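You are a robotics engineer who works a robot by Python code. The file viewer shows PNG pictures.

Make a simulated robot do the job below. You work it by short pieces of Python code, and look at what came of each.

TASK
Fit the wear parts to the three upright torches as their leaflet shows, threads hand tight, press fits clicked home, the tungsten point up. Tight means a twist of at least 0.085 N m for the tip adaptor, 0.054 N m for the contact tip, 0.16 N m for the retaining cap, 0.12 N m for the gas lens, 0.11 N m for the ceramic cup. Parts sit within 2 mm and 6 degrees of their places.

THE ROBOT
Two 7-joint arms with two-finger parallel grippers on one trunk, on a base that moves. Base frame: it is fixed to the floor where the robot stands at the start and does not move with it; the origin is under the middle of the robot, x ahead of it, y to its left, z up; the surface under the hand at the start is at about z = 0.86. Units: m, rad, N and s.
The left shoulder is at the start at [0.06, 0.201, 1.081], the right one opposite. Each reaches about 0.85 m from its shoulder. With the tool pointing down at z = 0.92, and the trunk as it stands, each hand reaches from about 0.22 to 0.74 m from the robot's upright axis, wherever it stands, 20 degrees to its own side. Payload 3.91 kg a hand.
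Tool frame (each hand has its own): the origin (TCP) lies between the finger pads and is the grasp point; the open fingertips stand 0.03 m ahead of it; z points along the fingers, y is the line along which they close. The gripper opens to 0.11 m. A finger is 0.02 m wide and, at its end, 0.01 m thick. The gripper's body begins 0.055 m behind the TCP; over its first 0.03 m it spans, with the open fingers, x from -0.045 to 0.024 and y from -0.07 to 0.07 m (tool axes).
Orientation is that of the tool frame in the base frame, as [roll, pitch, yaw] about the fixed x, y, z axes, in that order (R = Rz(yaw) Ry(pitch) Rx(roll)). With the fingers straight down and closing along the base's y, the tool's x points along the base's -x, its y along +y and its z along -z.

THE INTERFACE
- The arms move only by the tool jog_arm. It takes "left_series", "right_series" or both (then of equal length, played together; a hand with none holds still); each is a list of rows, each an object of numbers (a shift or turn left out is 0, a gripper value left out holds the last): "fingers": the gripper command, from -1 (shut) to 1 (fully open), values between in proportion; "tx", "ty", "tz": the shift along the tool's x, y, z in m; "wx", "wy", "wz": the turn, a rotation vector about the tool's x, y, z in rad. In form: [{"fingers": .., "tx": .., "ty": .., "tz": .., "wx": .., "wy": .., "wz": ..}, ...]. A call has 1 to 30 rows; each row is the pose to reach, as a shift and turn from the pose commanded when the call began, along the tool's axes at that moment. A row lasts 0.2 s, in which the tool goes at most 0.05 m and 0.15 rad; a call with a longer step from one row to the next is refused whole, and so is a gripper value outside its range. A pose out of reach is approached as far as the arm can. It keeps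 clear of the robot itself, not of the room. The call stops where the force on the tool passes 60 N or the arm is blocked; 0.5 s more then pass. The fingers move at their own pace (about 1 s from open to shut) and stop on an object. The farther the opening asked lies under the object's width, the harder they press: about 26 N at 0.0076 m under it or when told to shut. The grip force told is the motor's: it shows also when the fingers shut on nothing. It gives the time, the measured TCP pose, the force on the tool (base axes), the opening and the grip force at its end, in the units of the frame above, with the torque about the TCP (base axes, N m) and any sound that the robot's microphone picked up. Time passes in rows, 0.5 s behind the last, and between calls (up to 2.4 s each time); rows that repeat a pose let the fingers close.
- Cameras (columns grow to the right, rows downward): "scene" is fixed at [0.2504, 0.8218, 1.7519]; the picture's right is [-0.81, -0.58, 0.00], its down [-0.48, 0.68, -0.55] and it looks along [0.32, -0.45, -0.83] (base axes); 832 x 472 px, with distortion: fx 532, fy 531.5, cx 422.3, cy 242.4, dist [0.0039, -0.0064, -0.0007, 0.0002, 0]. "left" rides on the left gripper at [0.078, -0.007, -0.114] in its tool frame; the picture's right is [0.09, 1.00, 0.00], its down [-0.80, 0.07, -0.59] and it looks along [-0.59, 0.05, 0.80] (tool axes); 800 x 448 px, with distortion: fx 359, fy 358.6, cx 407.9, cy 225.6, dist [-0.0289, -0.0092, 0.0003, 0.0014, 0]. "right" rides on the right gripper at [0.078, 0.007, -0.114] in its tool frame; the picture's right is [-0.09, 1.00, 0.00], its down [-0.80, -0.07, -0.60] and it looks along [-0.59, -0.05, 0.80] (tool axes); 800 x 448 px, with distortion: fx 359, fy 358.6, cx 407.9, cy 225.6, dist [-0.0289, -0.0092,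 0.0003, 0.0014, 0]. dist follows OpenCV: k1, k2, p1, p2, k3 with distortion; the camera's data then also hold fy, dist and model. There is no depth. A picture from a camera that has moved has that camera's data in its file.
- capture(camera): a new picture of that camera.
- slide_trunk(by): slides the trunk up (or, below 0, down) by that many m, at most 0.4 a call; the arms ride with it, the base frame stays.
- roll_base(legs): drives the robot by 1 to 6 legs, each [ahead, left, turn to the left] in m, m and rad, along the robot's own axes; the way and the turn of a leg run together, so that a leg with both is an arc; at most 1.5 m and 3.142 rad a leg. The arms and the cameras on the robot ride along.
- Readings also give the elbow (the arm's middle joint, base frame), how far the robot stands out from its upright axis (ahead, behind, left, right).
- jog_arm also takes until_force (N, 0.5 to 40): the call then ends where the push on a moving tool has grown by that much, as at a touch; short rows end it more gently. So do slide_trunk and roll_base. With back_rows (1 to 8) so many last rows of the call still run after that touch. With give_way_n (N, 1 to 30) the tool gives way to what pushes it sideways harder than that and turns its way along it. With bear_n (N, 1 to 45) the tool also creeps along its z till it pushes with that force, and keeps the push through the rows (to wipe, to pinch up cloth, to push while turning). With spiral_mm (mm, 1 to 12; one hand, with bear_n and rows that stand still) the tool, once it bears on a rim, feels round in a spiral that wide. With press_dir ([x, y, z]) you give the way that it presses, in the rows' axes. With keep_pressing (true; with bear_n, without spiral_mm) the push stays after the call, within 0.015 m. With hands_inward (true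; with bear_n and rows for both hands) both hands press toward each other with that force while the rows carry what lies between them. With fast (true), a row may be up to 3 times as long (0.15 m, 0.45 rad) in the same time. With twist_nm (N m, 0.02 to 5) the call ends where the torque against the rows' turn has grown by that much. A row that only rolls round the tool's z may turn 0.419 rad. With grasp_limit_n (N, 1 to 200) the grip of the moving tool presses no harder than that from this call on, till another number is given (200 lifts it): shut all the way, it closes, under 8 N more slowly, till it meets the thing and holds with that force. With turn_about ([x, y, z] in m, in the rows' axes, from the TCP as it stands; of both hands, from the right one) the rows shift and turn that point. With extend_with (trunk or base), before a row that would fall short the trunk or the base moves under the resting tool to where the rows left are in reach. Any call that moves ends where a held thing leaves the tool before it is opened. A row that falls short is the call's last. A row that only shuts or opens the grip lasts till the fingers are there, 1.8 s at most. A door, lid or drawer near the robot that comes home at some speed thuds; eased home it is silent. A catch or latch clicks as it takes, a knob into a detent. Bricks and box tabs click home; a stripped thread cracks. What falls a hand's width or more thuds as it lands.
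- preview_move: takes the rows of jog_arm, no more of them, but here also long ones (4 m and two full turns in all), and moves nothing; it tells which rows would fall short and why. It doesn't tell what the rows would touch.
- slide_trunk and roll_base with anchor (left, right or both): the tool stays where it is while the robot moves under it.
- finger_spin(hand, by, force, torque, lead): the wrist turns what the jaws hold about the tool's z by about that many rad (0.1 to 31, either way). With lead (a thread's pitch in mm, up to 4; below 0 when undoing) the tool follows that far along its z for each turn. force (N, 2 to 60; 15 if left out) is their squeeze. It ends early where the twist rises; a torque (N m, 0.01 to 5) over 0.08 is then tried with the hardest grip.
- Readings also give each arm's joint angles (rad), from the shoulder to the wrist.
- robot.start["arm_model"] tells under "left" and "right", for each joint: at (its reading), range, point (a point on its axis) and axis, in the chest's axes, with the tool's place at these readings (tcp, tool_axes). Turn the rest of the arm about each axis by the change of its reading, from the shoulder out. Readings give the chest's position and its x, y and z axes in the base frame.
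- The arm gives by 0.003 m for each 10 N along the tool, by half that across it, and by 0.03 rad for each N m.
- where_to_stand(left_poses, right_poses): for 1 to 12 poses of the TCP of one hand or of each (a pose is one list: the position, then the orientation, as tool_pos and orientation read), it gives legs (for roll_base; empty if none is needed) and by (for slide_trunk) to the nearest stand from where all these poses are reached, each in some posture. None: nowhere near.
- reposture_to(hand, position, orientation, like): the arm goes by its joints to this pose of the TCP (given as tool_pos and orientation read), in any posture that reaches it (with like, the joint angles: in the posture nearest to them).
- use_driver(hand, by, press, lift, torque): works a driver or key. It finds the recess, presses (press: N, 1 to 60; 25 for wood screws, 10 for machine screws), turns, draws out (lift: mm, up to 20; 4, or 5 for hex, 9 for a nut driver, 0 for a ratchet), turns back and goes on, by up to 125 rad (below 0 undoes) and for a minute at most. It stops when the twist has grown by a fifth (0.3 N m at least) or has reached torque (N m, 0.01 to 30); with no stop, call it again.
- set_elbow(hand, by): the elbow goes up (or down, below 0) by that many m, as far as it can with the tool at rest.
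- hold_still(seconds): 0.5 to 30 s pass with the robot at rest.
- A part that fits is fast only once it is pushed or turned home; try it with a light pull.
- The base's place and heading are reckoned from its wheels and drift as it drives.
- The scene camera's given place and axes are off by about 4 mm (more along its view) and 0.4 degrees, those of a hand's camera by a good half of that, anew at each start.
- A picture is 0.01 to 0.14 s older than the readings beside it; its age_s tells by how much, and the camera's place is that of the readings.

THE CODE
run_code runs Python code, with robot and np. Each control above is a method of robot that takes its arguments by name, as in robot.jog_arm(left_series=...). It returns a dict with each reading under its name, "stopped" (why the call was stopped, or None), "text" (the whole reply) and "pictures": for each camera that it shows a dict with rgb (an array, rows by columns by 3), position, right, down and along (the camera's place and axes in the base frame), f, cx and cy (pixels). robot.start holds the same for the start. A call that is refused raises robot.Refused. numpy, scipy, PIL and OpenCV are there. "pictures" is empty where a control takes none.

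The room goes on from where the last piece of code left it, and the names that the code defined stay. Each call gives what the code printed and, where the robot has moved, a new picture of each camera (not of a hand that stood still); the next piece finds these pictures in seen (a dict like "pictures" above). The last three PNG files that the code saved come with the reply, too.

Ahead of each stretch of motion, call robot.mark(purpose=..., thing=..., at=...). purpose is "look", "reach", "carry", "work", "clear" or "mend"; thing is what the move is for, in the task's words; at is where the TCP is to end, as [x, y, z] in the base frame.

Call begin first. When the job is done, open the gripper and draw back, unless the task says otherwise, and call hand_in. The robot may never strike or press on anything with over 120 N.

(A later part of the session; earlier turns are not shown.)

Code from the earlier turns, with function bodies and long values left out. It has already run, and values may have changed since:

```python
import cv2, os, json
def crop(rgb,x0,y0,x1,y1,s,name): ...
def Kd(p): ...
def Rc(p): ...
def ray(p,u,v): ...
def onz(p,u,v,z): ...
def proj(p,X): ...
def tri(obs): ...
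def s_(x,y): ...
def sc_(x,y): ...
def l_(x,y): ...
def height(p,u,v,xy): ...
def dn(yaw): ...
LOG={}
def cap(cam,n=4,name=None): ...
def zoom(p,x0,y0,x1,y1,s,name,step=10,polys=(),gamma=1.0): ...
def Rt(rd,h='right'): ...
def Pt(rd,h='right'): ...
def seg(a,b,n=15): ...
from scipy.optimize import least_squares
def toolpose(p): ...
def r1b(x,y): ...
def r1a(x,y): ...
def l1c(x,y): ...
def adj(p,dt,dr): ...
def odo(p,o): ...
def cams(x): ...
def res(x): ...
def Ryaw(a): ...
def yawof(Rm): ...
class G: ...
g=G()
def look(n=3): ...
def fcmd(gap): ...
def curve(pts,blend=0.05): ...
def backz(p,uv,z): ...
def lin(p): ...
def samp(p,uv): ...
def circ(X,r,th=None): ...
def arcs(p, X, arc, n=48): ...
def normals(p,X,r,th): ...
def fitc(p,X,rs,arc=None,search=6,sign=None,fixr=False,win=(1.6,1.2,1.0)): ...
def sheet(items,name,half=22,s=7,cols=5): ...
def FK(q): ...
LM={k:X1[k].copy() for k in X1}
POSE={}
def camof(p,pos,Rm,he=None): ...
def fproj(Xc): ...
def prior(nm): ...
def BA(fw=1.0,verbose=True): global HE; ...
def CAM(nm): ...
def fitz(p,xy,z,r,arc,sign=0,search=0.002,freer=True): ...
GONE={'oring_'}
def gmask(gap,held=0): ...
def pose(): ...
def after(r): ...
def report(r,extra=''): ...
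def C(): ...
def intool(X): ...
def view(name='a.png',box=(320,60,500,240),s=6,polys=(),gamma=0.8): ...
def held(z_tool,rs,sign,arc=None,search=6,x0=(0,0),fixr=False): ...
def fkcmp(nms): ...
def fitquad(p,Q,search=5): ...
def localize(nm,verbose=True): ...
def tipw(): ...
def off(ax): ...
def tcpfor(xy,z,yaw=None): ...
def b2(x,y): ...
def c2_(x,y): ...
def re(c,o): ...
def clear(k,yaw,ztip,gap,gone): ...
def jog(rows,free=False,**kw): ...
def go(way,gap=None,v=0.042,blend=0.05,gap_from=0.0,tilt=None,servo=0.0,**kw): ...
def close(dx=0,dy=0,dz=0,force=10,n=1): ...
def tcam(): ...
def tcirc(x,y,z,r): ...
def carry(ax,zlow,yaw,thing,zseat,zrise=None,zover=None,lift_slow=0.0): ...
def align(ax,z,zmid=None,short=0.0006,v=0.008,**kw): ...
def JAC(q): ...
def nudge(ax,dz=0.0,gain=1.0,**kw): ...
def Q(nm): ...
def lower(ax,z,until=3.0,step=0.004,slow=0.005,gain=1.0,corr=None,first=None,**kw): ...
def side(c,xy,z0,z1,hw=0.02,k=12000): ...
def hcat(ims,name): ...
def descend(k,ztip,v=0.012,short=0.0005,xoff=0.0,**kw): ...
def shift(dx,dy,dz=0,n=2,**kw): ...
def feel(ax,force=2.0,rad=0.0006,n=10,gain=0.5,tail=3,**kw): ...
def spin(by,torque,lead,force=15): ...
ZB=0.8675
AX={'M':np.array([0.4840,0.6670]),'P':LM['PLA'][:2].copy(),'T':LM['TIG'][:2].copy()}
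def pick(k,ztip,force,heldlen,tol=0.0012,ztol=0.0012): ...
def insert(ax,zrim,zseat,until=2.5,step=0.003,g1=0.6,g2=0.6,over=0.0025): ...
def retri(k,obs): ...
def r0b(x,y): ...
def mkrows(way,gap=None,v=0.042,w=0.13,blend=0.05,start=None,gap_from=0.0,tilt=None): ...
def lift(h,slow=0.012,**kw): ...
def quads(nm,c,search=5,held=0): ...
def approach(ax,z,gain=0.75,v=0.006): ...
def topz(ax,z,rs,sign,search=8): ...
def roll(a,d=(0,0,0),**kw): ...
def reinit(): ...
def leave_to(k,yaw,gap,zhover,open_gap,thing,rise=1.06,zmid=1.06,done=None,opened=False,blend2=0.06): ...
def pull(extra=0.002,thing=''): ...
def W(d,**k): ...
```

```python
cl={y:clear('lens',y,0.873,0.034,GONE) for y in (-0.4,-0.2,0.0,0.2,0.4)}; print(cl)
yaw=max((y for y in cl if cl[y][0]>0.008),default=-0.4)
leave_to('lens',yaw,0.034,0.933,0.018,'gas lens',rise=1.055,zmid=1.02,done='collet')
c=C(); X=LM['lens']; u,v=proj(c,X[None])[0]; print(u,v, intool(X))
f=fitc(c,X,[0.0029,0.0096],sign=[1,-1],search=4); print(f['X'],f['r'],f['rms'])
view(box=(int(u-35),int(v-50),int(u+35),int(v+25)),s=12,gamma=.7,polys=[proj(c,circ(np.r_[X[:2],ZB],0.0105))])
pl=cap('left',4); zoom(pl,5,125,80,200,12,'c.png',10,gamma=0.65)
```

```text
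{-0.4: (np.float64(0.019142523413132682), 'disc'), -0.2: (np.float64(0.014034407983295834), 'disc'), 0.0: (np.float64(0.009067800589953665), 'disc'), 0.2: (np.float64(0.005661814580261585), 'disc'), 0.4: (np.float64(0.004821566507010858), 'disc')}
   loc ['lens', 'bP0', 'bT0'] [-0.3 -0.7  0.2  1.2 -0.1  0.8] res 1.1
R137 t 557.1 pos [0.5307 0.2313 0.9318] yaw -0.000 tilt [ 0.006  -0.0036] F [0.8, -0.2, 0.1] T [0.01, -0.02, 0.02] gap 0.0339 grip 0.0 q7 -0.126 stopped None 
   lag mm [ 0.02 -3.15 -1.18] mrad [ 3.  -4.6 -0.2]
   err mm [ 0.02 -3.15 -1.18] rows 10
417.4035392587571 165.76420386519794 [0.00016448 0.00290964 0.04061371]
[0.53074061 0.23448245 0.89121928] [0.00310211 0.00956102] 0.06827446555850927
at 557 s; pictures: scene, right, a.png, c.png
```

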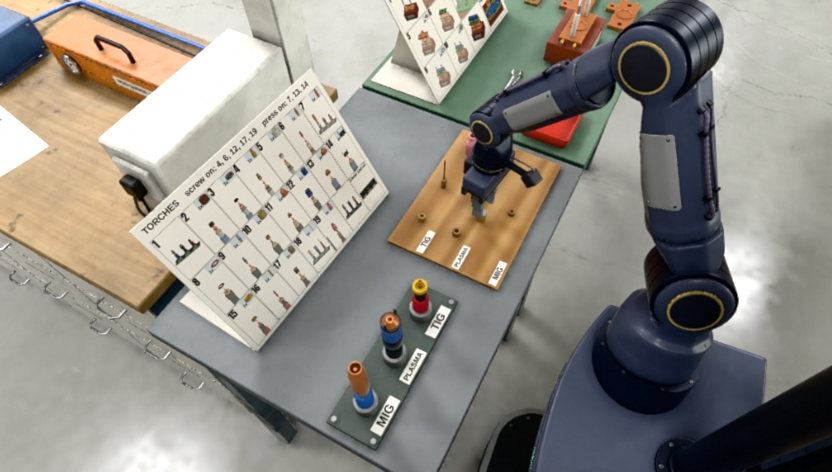

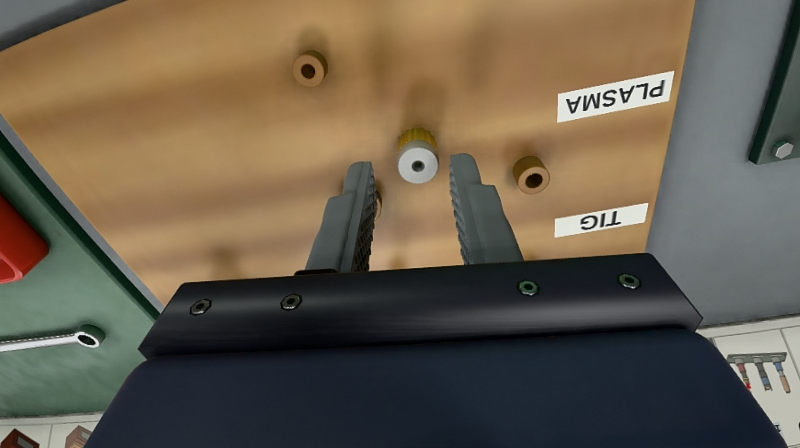

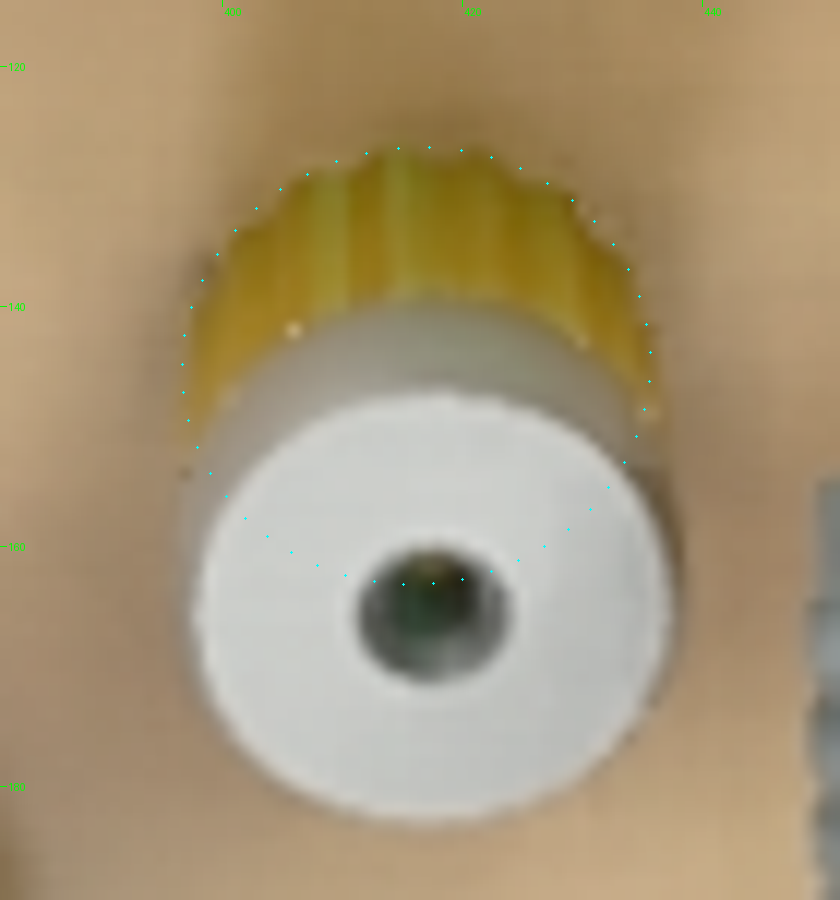

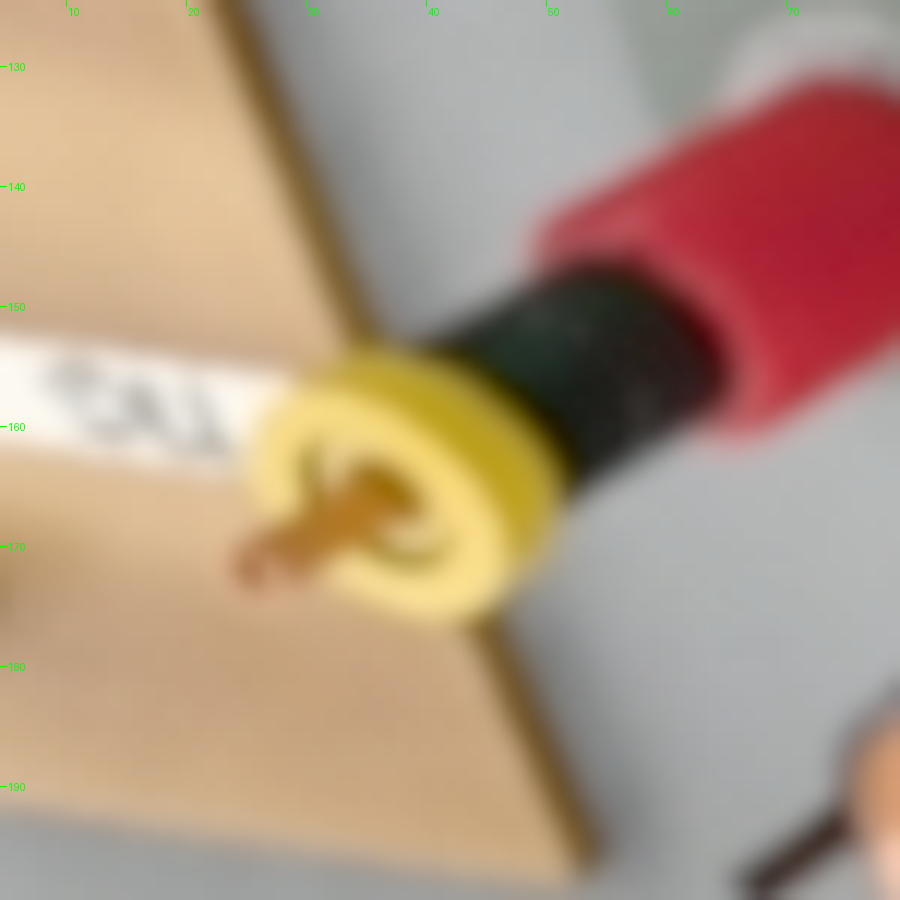

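```python
robot.mark(purpose='reach',thing='gas lens',at=[0.5307,0.2344,0.9035])
t=descend('lens',0.8745,short=0.0018)
GONE.add('lens'); g.held=0.006; dz=pose()[0][2]-0.03-0.874
if np.hypot(t[0],t[1])>0.0011 or abs(dz)>0.002: close(t[0]*.75,t[1]*.75,dz*.5,force=13)
else: close(force=13)
g.zt=pose()[0][2]-LM['lens'][2]; g.zb=pose()[0][2]-ZB; print(g.zt,g.zb)
f=held(g.zt,[0.0031],1,search=6)
view(box=(375,135,450,225),s=10,gamma=0.7)
```

```text
loc ['lens', 'bP0'] [ 0.2  0.3  0.2  0.3 -0.   0.3] res 0.8
R138 t 558.3 pos [0.5289 0.2351 0.9042] yaw -0.001 tilt [ 0.0051 -0.0025] F [-0.6, -0.8, 0.0] T [-0.01, 0.0, 0.02] gap 0.0339 grip 0.0 q7 -0.14 stopped None 
   lag mm [-1.83 -0.42 -1.26] mrad [ 2.1 -3.5 -1.5]
   part in tool [-1.8  -0.74 13.02] tips z 0.8742
   loc ['bP0'] [-0.2 -0.6 -0.6 -0.6  0.  -0.1] res 1.1
R139 t 559.8 pos [0.5309 0.2346 0.9054] yaw -0.000 tilt [0.0039 0.0017] F [-0.1, 0.5, -0.2] T [0.01, 0.05, -0.02] gap 0.0207 grip 12.5 q7 -0.14 stopped None 
   > right_mean force: [-0.21, 0.25, -0.04]
   lag mm [-0.91 -0.34  0.22] mrad [ 0.9  0.7 -0.1]
0.014194843506564303 0.037914127171896794
   held [-0.56  0.04 14.19] r [3.15] rms 0.05 48
at 560 s; pictures: scene, right, a.png
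```

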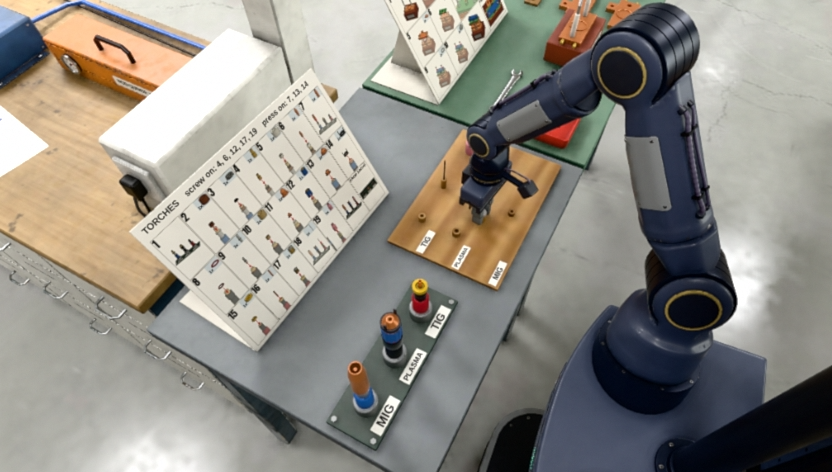

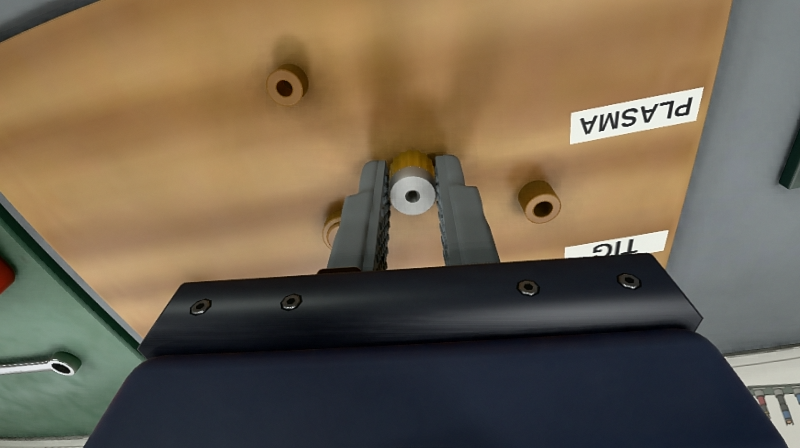

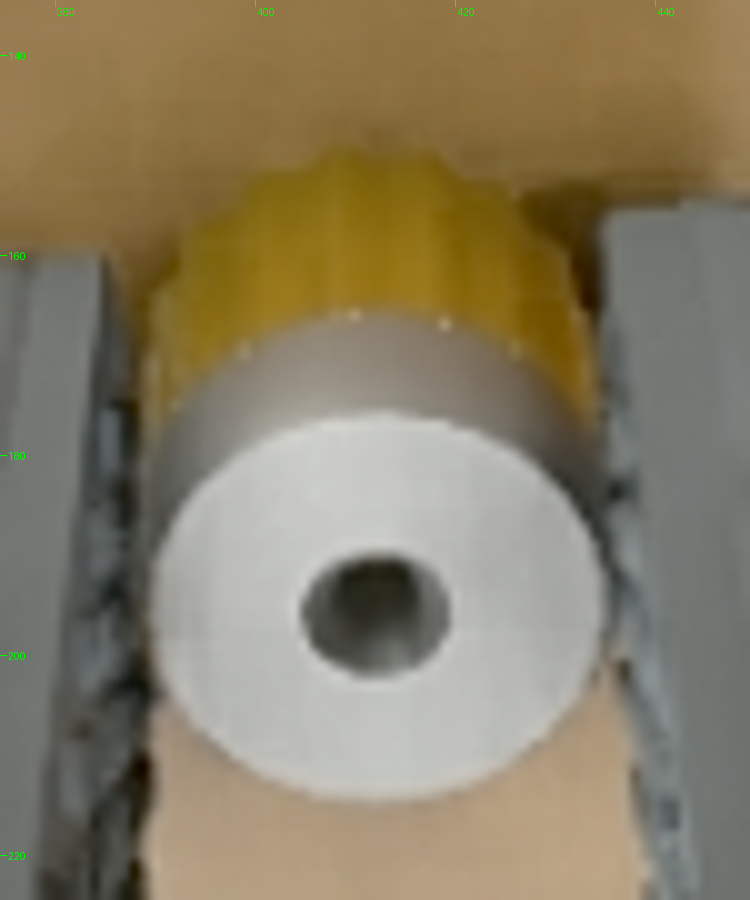

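```python
g.tip=np.array([-0.00056,0.00004,0.0379])
g.cp=g.cp+0.6*(pose()[0]-g.cp)
carry('T',1.001,0.45,'gas lens',0.9722,zrise=1.03,zover=1.07)
f=held(g.zt,[0.0031],1,search=6)
view(box=(375,115,450,225),s=9,gamma=0.7,polys=[proj(C(),circ(np.r_[AX['T'],0.9702],0.0043))])
```

```text
loc ['lT0', 'lP0', 'lM0', 'bP0', 'bT0'] [ 0.4 -0.   0.4 -0.6 -0.8 -0.6] res 2.1
R140 t 563.0 pos [0.5107 0.4768 1.0378] yaw 0.444 tilt [-0.0009 -0.0001] F [0.4, 0.0, -0.3] T [0.02, 0.0, 0.04] gap 0.0207 grip 11.9 q7 0.141 stopped None 
   lag mm [ 3.19 -1.42 -1.09] mrad [-3.9 -1.1 -6.3]
   err mm [ 3.19 -1.42 -1.09] rows 11
   lower end z 0.9999 off mm [ 3.19 -1.46]
   held [-0.55  0.02 14.19] r [3.17] rms 0.05 48
at 563 s; pictures: scene, right, a.png
```

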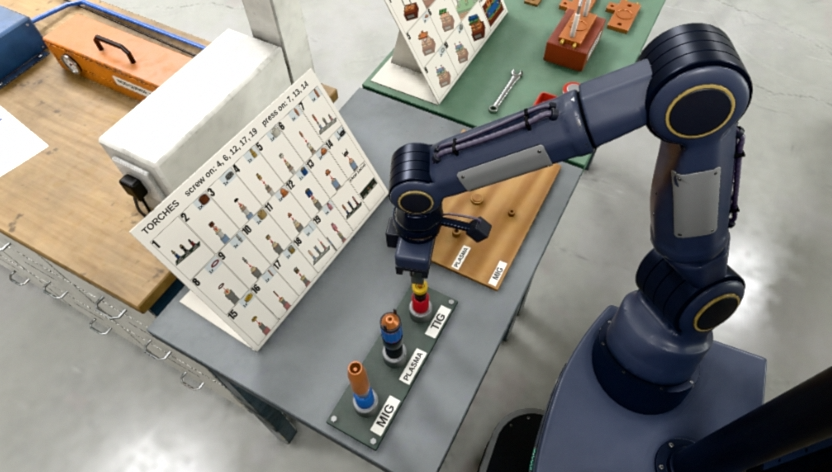

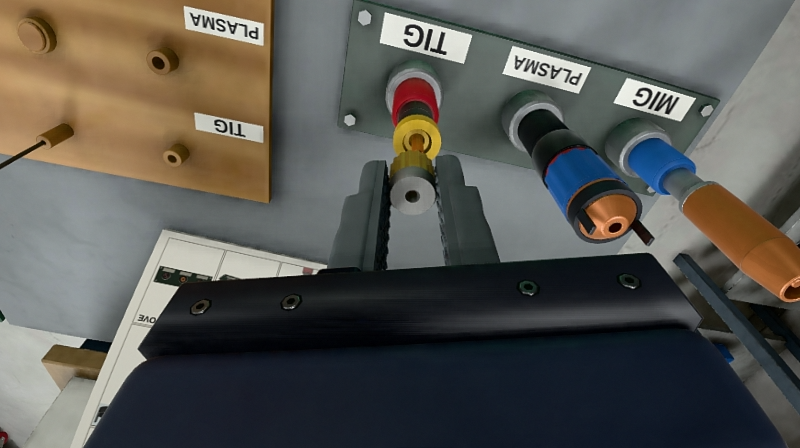

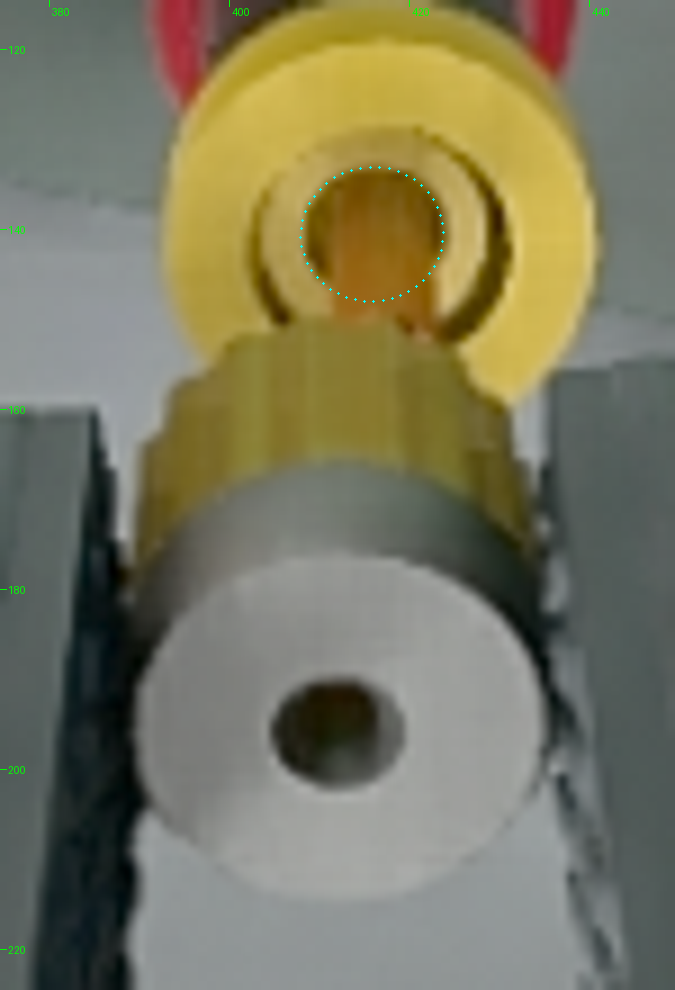

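```python
approach('T',0.9915,gain=0.6)
view(box=(375,115,450,225),s=9,gamma=0.7,polys=[proj(C(),circ(np.r_[AX['T'],0.9702],0.0043))])
```

```text
loc ['lT0', 'lP0', 'lM0', 'bP0', 'bT0'] [ 0.1 -0.3 -0.4 -0.8 -0.2 -0.6] res 1.8
R141 t 563.8 pos [0.5068 0.479  1.0286] yaw 0.443 tilt [-0.0018  0.0002] F [0.1, 0.0, -0.6] T [-0.01, 0.0, 0.02] gap 0.0207 grip 12.8 q7 0.15 stopped None 
   lag mm [ 0.71  0.16 -1.76] mrad [-4.8 -0.8 -6.6]
   lower end z 0.9907 off mm [-0.74  0.75]
at 564 s; pictures: scene, right, a.png
```

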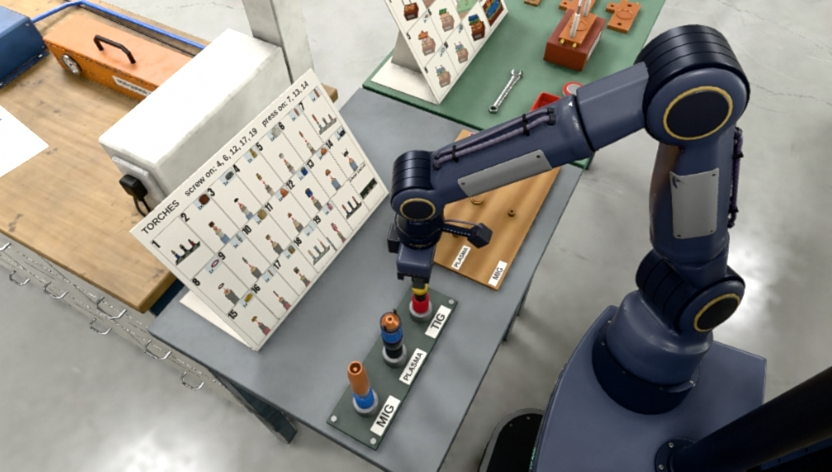

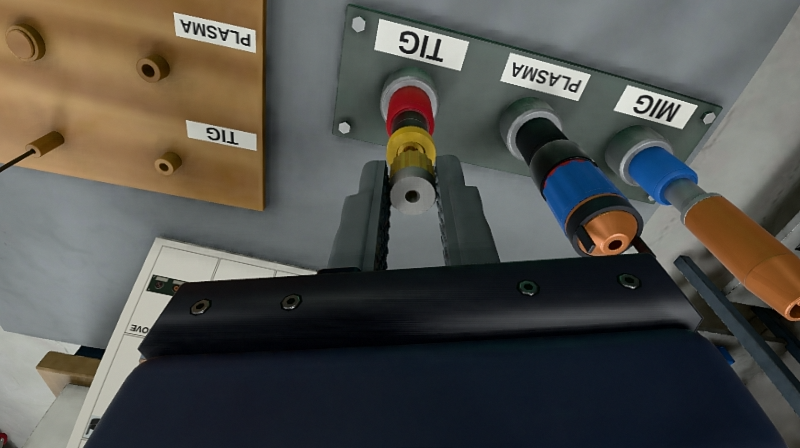

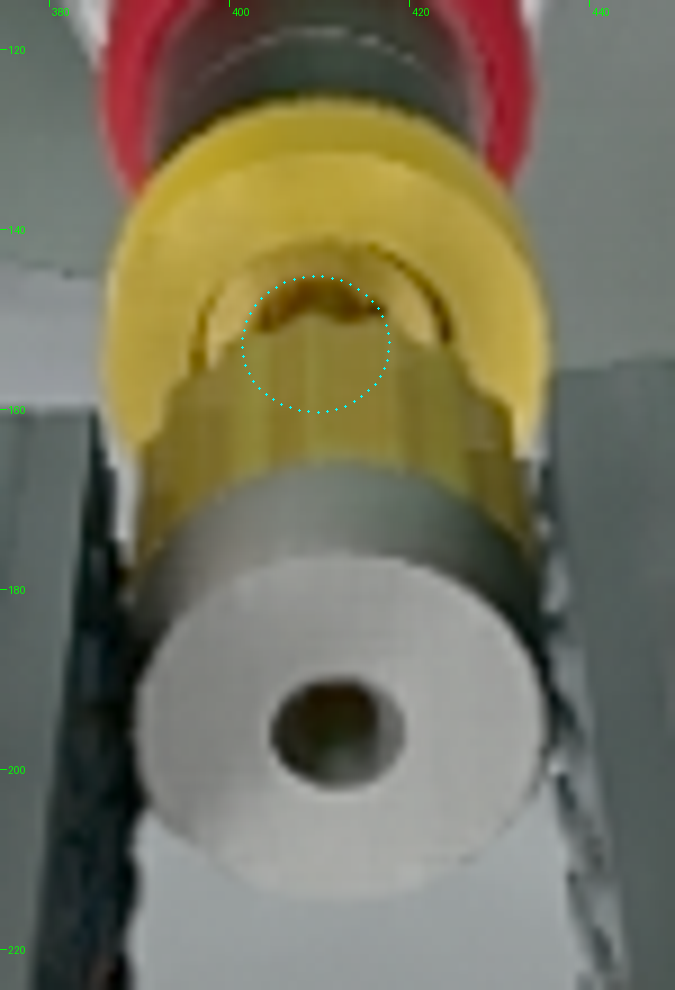

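```python
lower('T',0.9715,until=3.5,step=0.002,slow=0.008,corr=np.array([0.0008,-0.0005]))
f=held(g.zt,[0.0031],1,search=6)
view(box=(375,115,450,225),s=9,gamma=0.7,polys=[proj(C(),circ(np.r_[AX['T'],0.9722],0.0129))])
```

```text
loc ['lT0', 'lP0', 'lM0', 'bP0', 'bT0'] [ 0.2  0.6 -0.   0.1 -0.5 -0.7] res 2.6
R142 t 566.5 pos [0.5081 0.4787 1.0137] yaw 0.444 tilt [-0.0013 -0.0004] F [0.0, -0.8, -1.4] T [0.01, 0.04, 0.01] gap 0.0207 grip 12.5 q7 0.145 stopped stopped in row 11 (right hand): the force on the tool changed by as much as was asked; the commanded pose now lies on the row's line, as far along as the tool got 
   > stopped in row 11 (right hand): the force on the tool changed by as much as was asked; the commanded pose now lies on the row's line, as far along as the tool got
   lag mm [1.19 0.32 0.  ] mrad [-4.3 -1.4 -6.3]
   corr [ 0.8 -0.5] got [  1.31  -0.33 -14.9 ]
   lower end z 0.9758 off mm [0.57 0.42]
   held [-0.19  0.01 14.19] r [3.16] rms 0.05 48
at 566 s; pictures: scene, right, a.png
```

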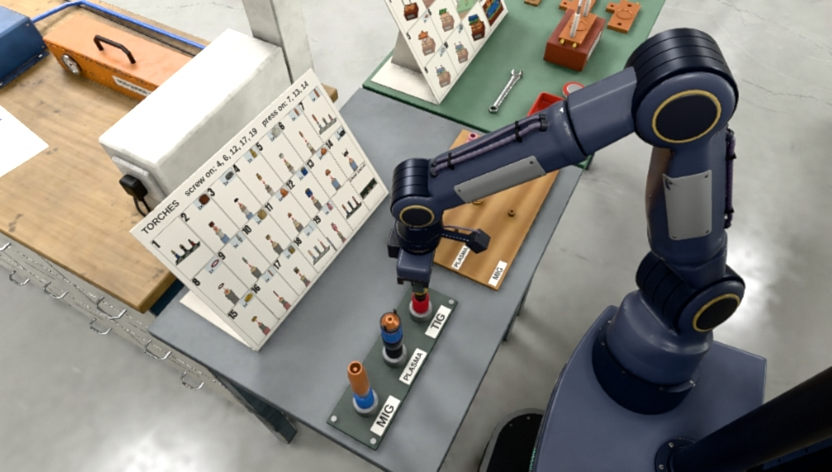

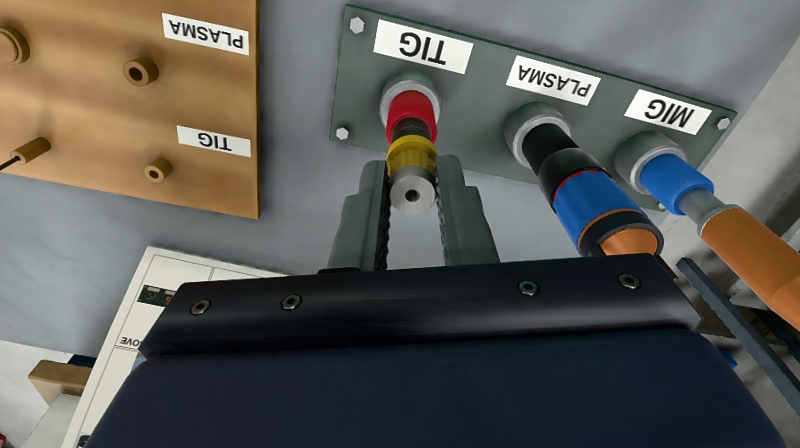

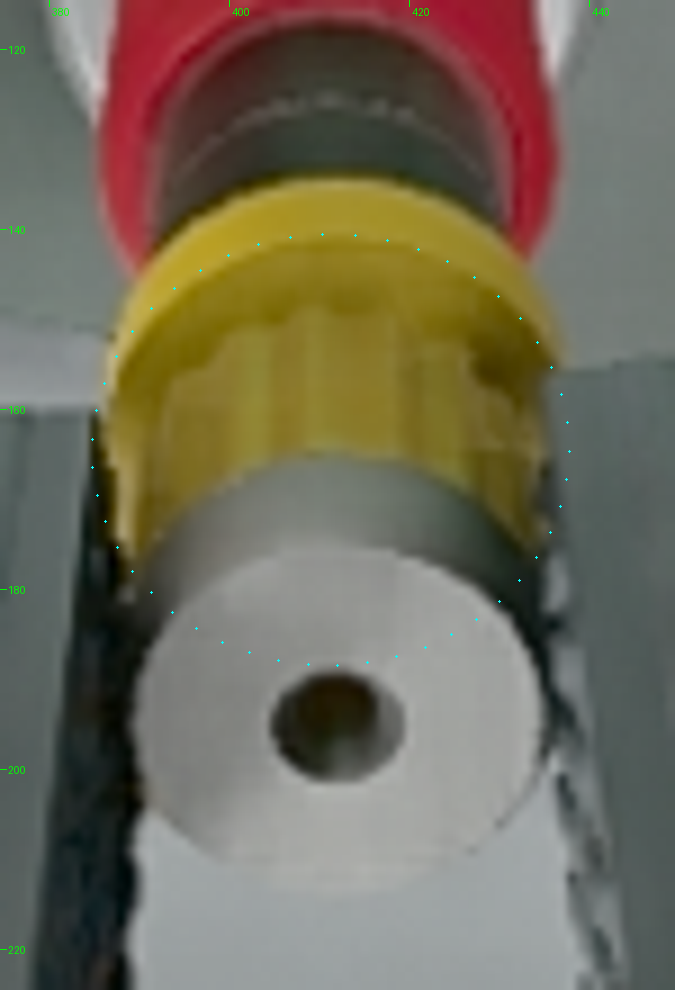

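```python
robot.mark(purpose='work',thing='screw on the gas lens',at=[0.508,0.4785,1.010])
r=spin(31,0.16,1.25,15)
topz('T',0.996,[0.0031,0.0096],[1,-1])
view(box=(375,115,450,225),s=9,gamma=0.7,polys=[proj(C(),circ(np.r_[AX['T'],0.9722],0.0129))])
pl=cap('left',4); zoom(pl,0,125,80,200,11,'c.png',10,gamma=0.65)
```

```text
loc ['bP0', 'bT0'] [ 0.5 -0.3  0.3 -1.2 -1.   0.7] res 0.5
R143 t 632.0 pos [0.5081 0.4792 1.0101] yaw -2.424 tilt [-0.0083  0.0068] F [0.3, -0.2, 0.5] T [0.0, -0.02, 0.01] gap 0.0329 grip 0.1 q7 2.531 stopped the twist at the wrist rose to the torque asked for 
   > right_mean force: [-0.41, -0.45, -0.42]
   > fingers rolled: 18.5
   > strokes: 8
   > stopped: the twist at the wrist rose to the torque asked for
   moved [ 0.01  0.52 -3.57]
   top [0.508  0.4785 0.9963] [3.12 9.61] 0.09
at 632 s; pictures: scene, right, a.png, c.png
```

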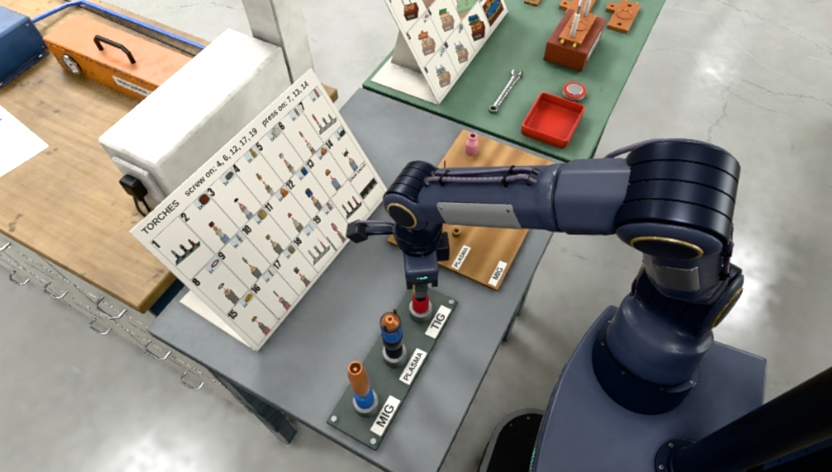

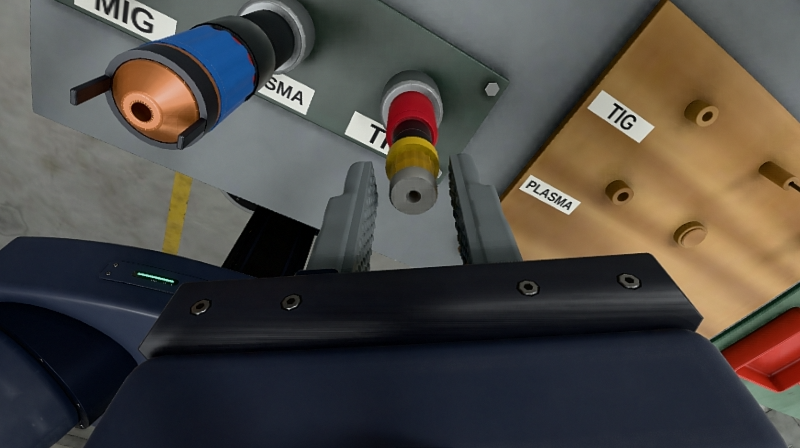

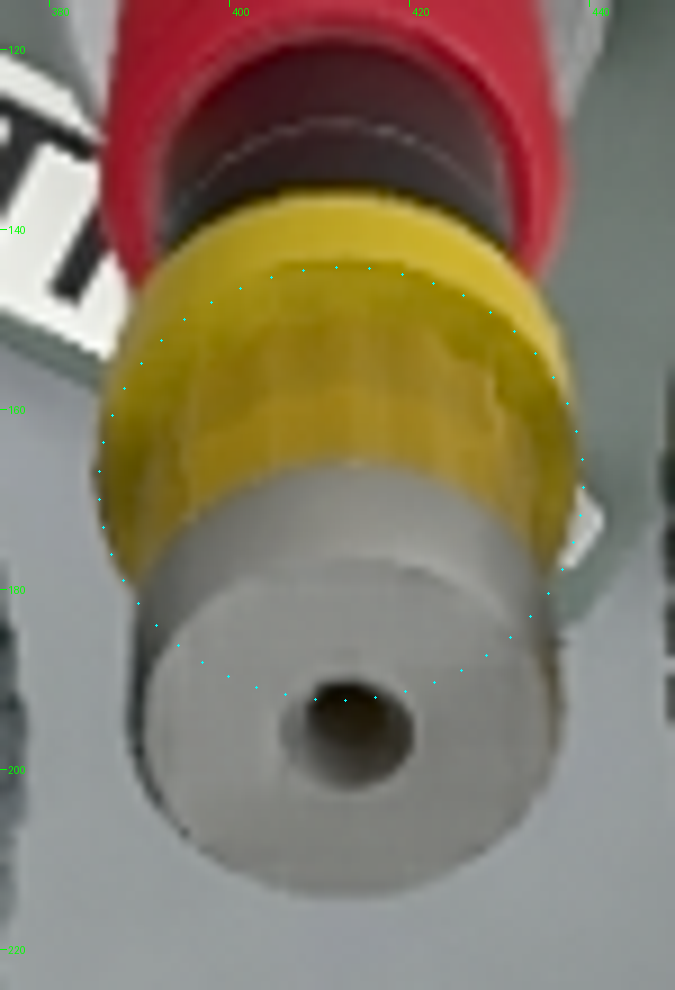

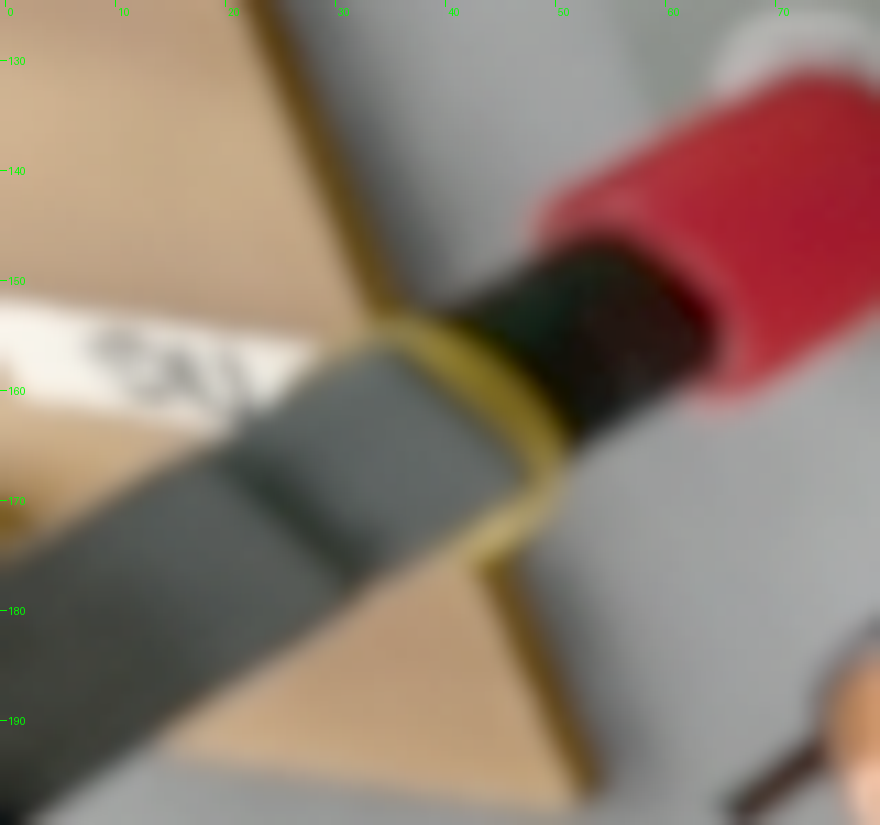

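```python
A0=np.r_[LM['tholder'][:2],0.896]; A1=np.r_[LM['tung'][:2],0.944]
def linepts(c,A0,A1,n=30,hw=5):
    P=proj(c,A0[None]+np.linspace(0,1,n)[:,None]*(A1-A0)); d=P[-1]-P[0]; d/=np.linalg.norm(d); nn=np.array([-d[1],d[0]])
    s=np.arange(-hw,hw+.01,.1); out=[]; L=c['rgb'].astype(np.float32).mean(2)
    for p in P:
        q=p+s[:,None]*nn
        if q.min()<1 or q[:,0].max()>798 or q[:,1].max()>446: continue
        v=cv2.remap(L,q[:,0].astype(np.float32)[None],q[:,1].astype(np.float32)[None],cv2.INTER_CUBIC)[0]
        i=v.argmin(); l,r_=v[:8].mean(),v[-8:].mean()
        if min(l,r_)-v[i]<25 or i<10 or i>len(s)-10: continue
        a=i;b=i
        while a>0 and v[a]<(l+v[i])/2: a-=1
        while b<len(s)-1 and v[b]<(r_+v[i])/2: b+=1
        out.append(np.r_[p+nn*(s[a]+s[b])/2,s[b]-s[a]])
    return np.array(out)
vis=[]
for nm in LOG:
    if nm not in POSE or not nm.startswith('R'): continue
    c=CAM(nm); X=np.array([A0,A1]); 
    if ((X-c['position'])@Rc(c))[:,2].min()<0.05: continue
    P=proj(c,X); dist=np.linalg.norm(A1-c['position'])
    ok=all(5<u<795 and 5<v<(245 if 130<u<720 else 330) for u,v in P)
    if ok and dist<0.26:
        az=np.degrees(np.arctan2(*(A1-c['position'])[[1,0]])); vis.append(nm); print(nm,np.round(P).tolist(),round(dist,3),round(az))
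```

```text
R2 [[441.0, 169.0], [446.0, 199.0]] 0.258 -40
R3 [[463.0, 66.0], [480.0, 99.0]] 0.122 -40
R4 [[484.0, 83.0], [519.0, 139.0]] 0.085 -36
R5 [[481.0, 90.0], [513.0, 150.0]] 0.086 -39
R52 [[354.0, 69.0], [342.0, 95.0]] 0.166 -2
R53 [[338.0, 96.0], [315.0, 141.0]] 0.116 -3
R54 [[336.0, 96.0], [313.0, 142.0]] 0.116 -3
R129 [[231.0, 179.0], [188.0, 231.0]] 0.182 -45
R132 [[224.0, 179.0], [178.0, 233.0]] 0.178 -46
at 632 s; pictures: none, as the robot has not moved
```

```python
names=['R3','R4','R5','R52','R53','R129','R130','R131','R132','R126','R127','R128','R135','R136','R113','R116']
D={}
for nm in names:
    c=CAM(nm); q=linepts(c,A0,A1,hw=9 if np.linalg.norm(A1-c['position'])<0.13 else 5)
    if len(q)>10: D[nm]=(c,q)
def resid(x,per=False):
    B0=np.r_[x[:2],0.896];B1=np.r_[x[2:],0.944]; out=[]
    for nm,(c,q) in D.items():
        P=proj(c,B0[None]+np.linspace(-.1,1.1,60)[:,None]*(B1-B0)); 
        i=np.argmin(((q[:,None,:2]-P[None,:-1])**2).sum(2),1); d=P[i+1]-P[i]; d/=np.linalg.norm(d,axis=1)[:,None]
        e=(q[:,0]-P[i,0])*-d[:,1]+(q[:,1]-P[i,1])*d[:,0]; e=e*np.linalg.norm(A1-c['position'])/359*1e3; out.append(e)
    return out if per else np.concatenate(out)
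s=least_squares(resid,np.r_[A0[:2],A1[:2]],loss='soft_l1',f_scale=.2,x_scale=1e-3); print(np.round(s.x,4),'lean',(s.x[2:]-s.x[:2])/0.048)
for (nm,(c,q)),e in zip(D.items(),resid(s.x,True)):
    az=np.degrees(np.arctan2(*(A1-c['position'])[[1,0]])); print(nm,round(az),len(q),'mean %.2f slope %.2f'%(e.mean(),np.polyfit(np.linspace(0,1,len(e)),e,1)[0]),'width px',np.round(np.median(q[:,2]),1))
zoom(LOG['R130'],125,150,255,295,6,'a.png',20,gamma=.6); zoom(LOG['R53'],285,60,375,175,8,'b.png',20,gamma=.6)
```

```text
[0.6401 0.2082 0.6401 0.208 ] lean [-0.00051777 -0.00443627]
R3 -40 30 mean -0.11 slope -0.14 width px 8.3
R4 -36 20 mean -0.09 slope -0.01 width px 10.7
R5 -39 24 mean -0.09 slope -0.01 width px 10.8
R52 -2 27 mean 0.19 slope -0.02 width px 5.9
R53 -3 30 mean -0.10 slope -0.07 width px 8.7
R129 -45 30 mean -0.00 slope 0.13 width px 6.5
R130 -46 21 mean 0.01 slope 0.11 width px 6.9
R131 -46 18 mean 0.00 slope 0.07 width px 6.9
R132 -46 30 mean 0.07 slope 0.11 width px 6.7
R126 -52 30 mean 0.03 slope -0.06 width px 3.7
R127 -51 30 mean -0.04 slope -0.14 width px 3.8
R128 -52 30 mean 0.08 slope -0.05 width px 4.0
R135 -52 30 mean 0.02 slope -0.05 width px 3.8
R136 -52 30 mean 0.03 slope -0.00 width px 3.8
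R113 -58 23 mean -0.11 slope 0.03 width px 3.3
R116 -58 23 mean 0.05 slope 0.01 width px 3.3
at 632 s; pictures: a.png, b.png
```

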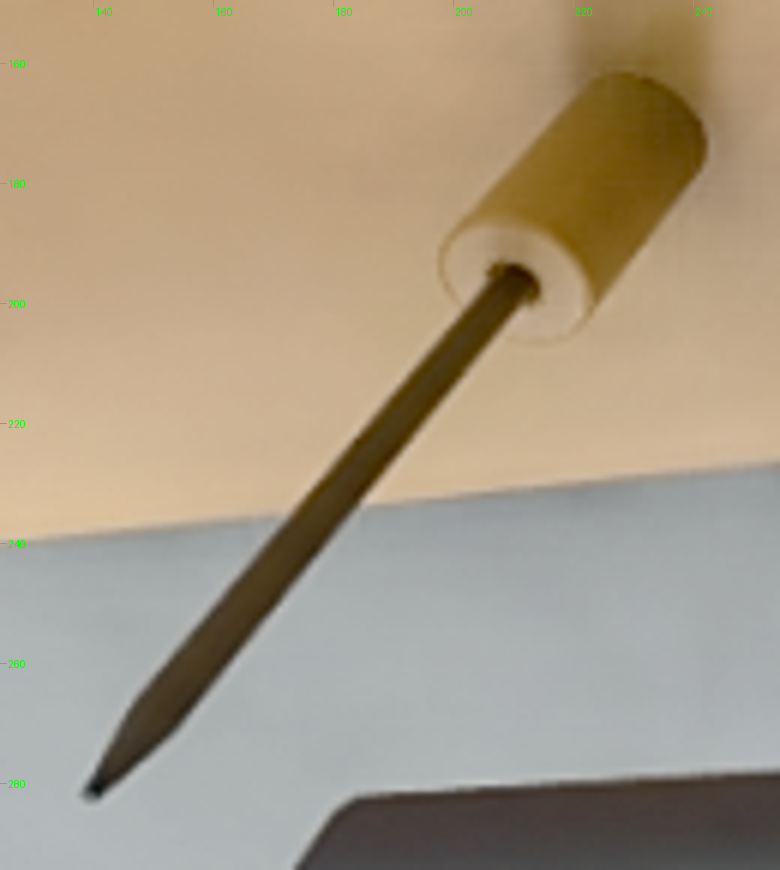

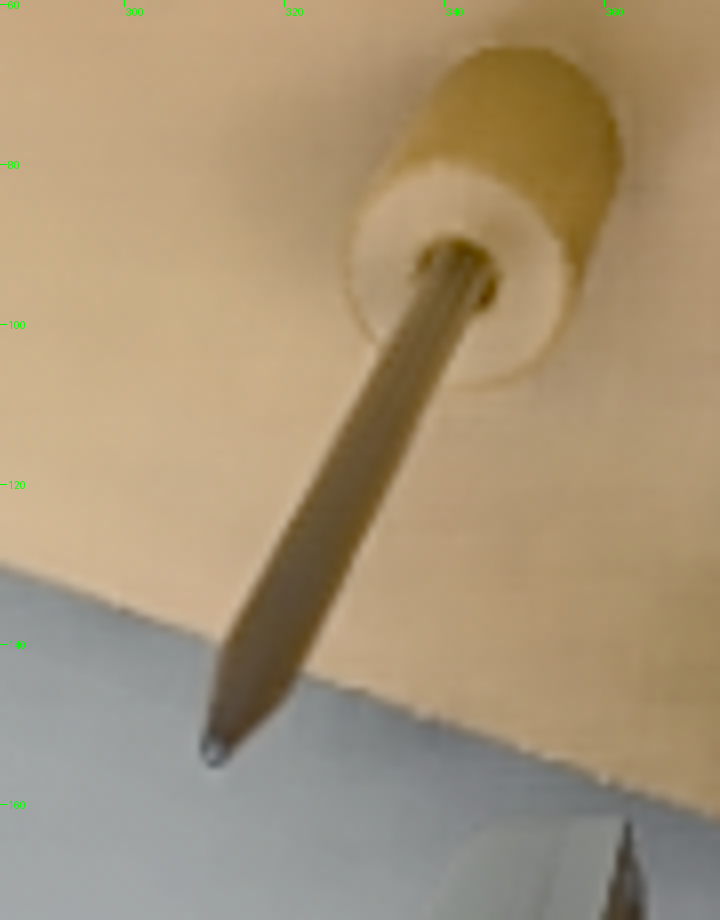

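```python
LM['tung']=np.array([0.6401,0.2080,0.9526])
reinit()
leave_to('tung',-0.2,0.018,0.995,0.033,'tungsten',rise=1.075,zmid=1.05,done='gas lens',opened=True)
c=C(); X=LM['tung']; u,v=proj(c,X[None])[0]; print(u,v, intool(X))
view(box=(int(u-30),int(v-75),int(u+30),int(v+15)),s=11,gamma=.7,polys=[proj(c,np.array([np.r_[X[:2],z] for z in np.arange(0.8926,0.953,0.005)]))])
pl=cap('left',4); zoom(pl,0,125,80,200,11,'c.png',10,gamma=0.65)
```

```text
loc [] [0. 0. 0. 0. 0. 0.] res 
R144 t 637.3 pos [0.639  0.208  0.9962] yaw -0.203 tilt [ 0.0009 -0.0027] F [0.2, 0.2, -0.2] T [0.0, 0.03, 0.0] gap 0.018 grip 0.1 q7 -0.009 stopped None 
   lag mm [-1.06  0.04  1.25] mrad [-2.1 -3.7 -2.5]
   err mm [-1.06  0.04  1.25] rows 21
411.79067371321383 165.4222817515462 [-0.00093838  0.00011514  0.04365053]
at 637 s; pictures: scene, right, a.png, c.png
```

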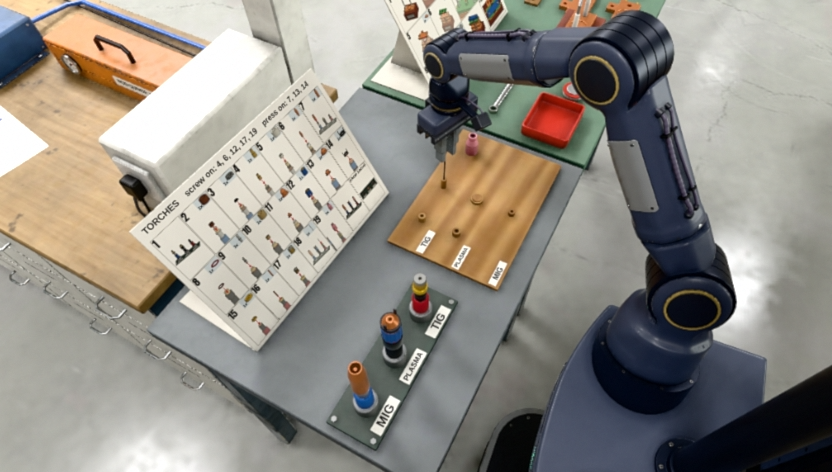

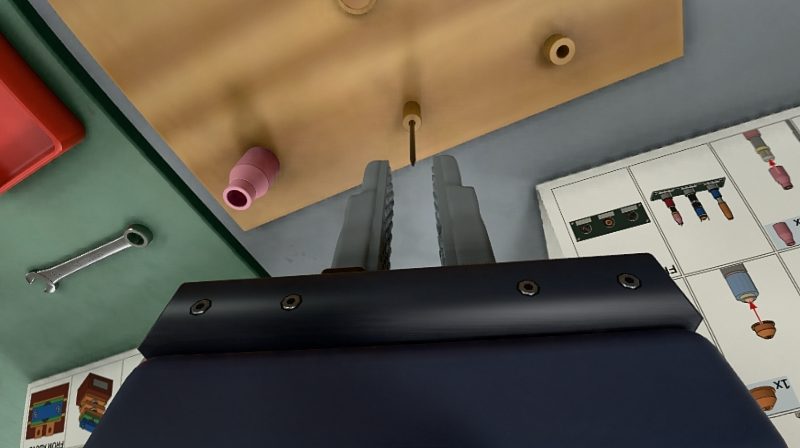

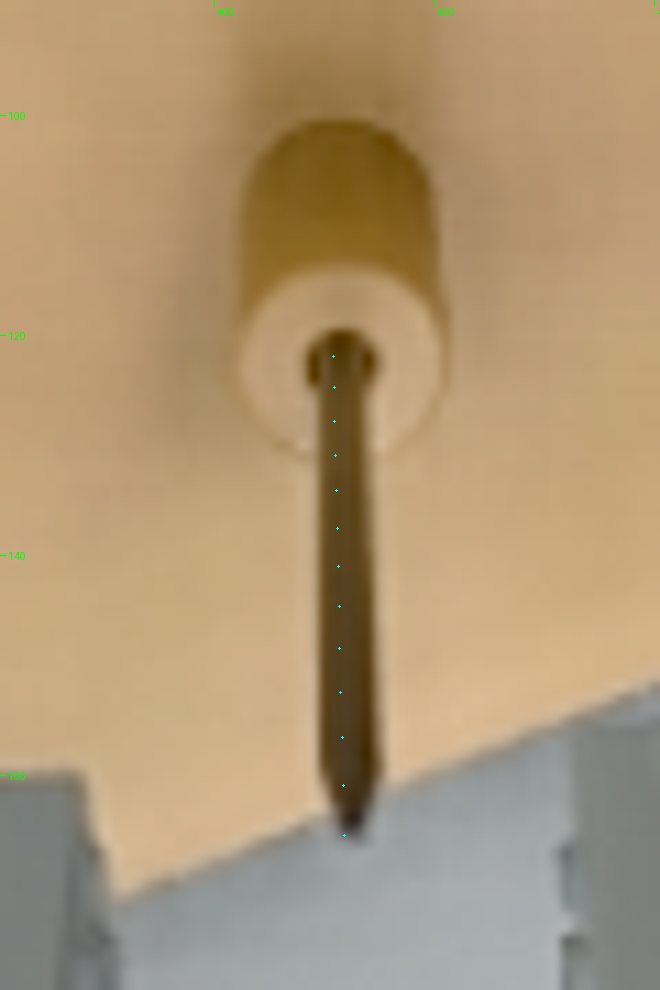

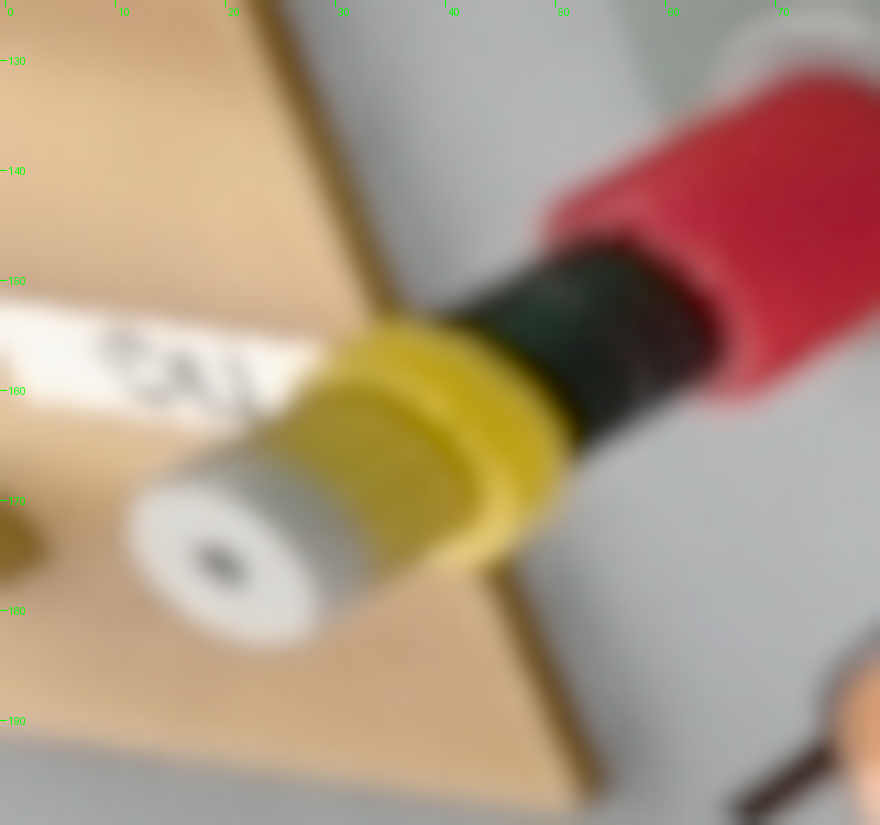

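```python
LM['tung']=np.array([0.6402,0.2083,0.9526])
robot.mark(purpose='reach',thing='tungsten',at=[0.6402,0.2083,0.9565])
t=descend('tung',0.9268,short=0.0005)
c=C(); X=LM['tung']
q=linepts(c,A0,A1,hw=6); P=proj(c,A0[None]*[0,0,1]+np.r_[X[:2],0]+np.linspace(0,1,30)[:,None]*[0,0,0.048]); print(len(q), np.round(q[:,0]-np.interp(q[:,1],P[:,1],P[:,0]),1))
view(box=(385,115,440,220),s=9,gamma=.7,polys=[proj(c,np.array([np.r_[X[:2],z] for z in np.arange(0.8926,0.953,0.005)]))])
```

```text
loc [] [0. 0. 0. 0. 0. 0.] res 
R145 t 638.5 pos [0.6402 0.2072 0.9558] yaw -0.204 tilt [ 0.0011 -0.0032] F [1.1, -0.3, 0.7] T [0.0, -0.02, 0.01] gap 0.018 grip 0.0 q7 -0.026 stopped None 
   lag mm [-0.39 -0.92  0.04] mrad [-1.9 -4.2 -3.5]
   part in tool [0.25 1.03 3.18] tips z 0.9258
29 [-0.1  0.3  0.4  0.4  0.5  0.5  0.4  0.4  0.4  0.3  0.3  0.3  0.3  0.2  0.3  0.4  0.3  0.3  0.3  0.4  0.4  0.3  0.2  0.2  0.2  0.1  0.1  0.2  0.2]
at 639 s; pictures: scene, right, a.png
```

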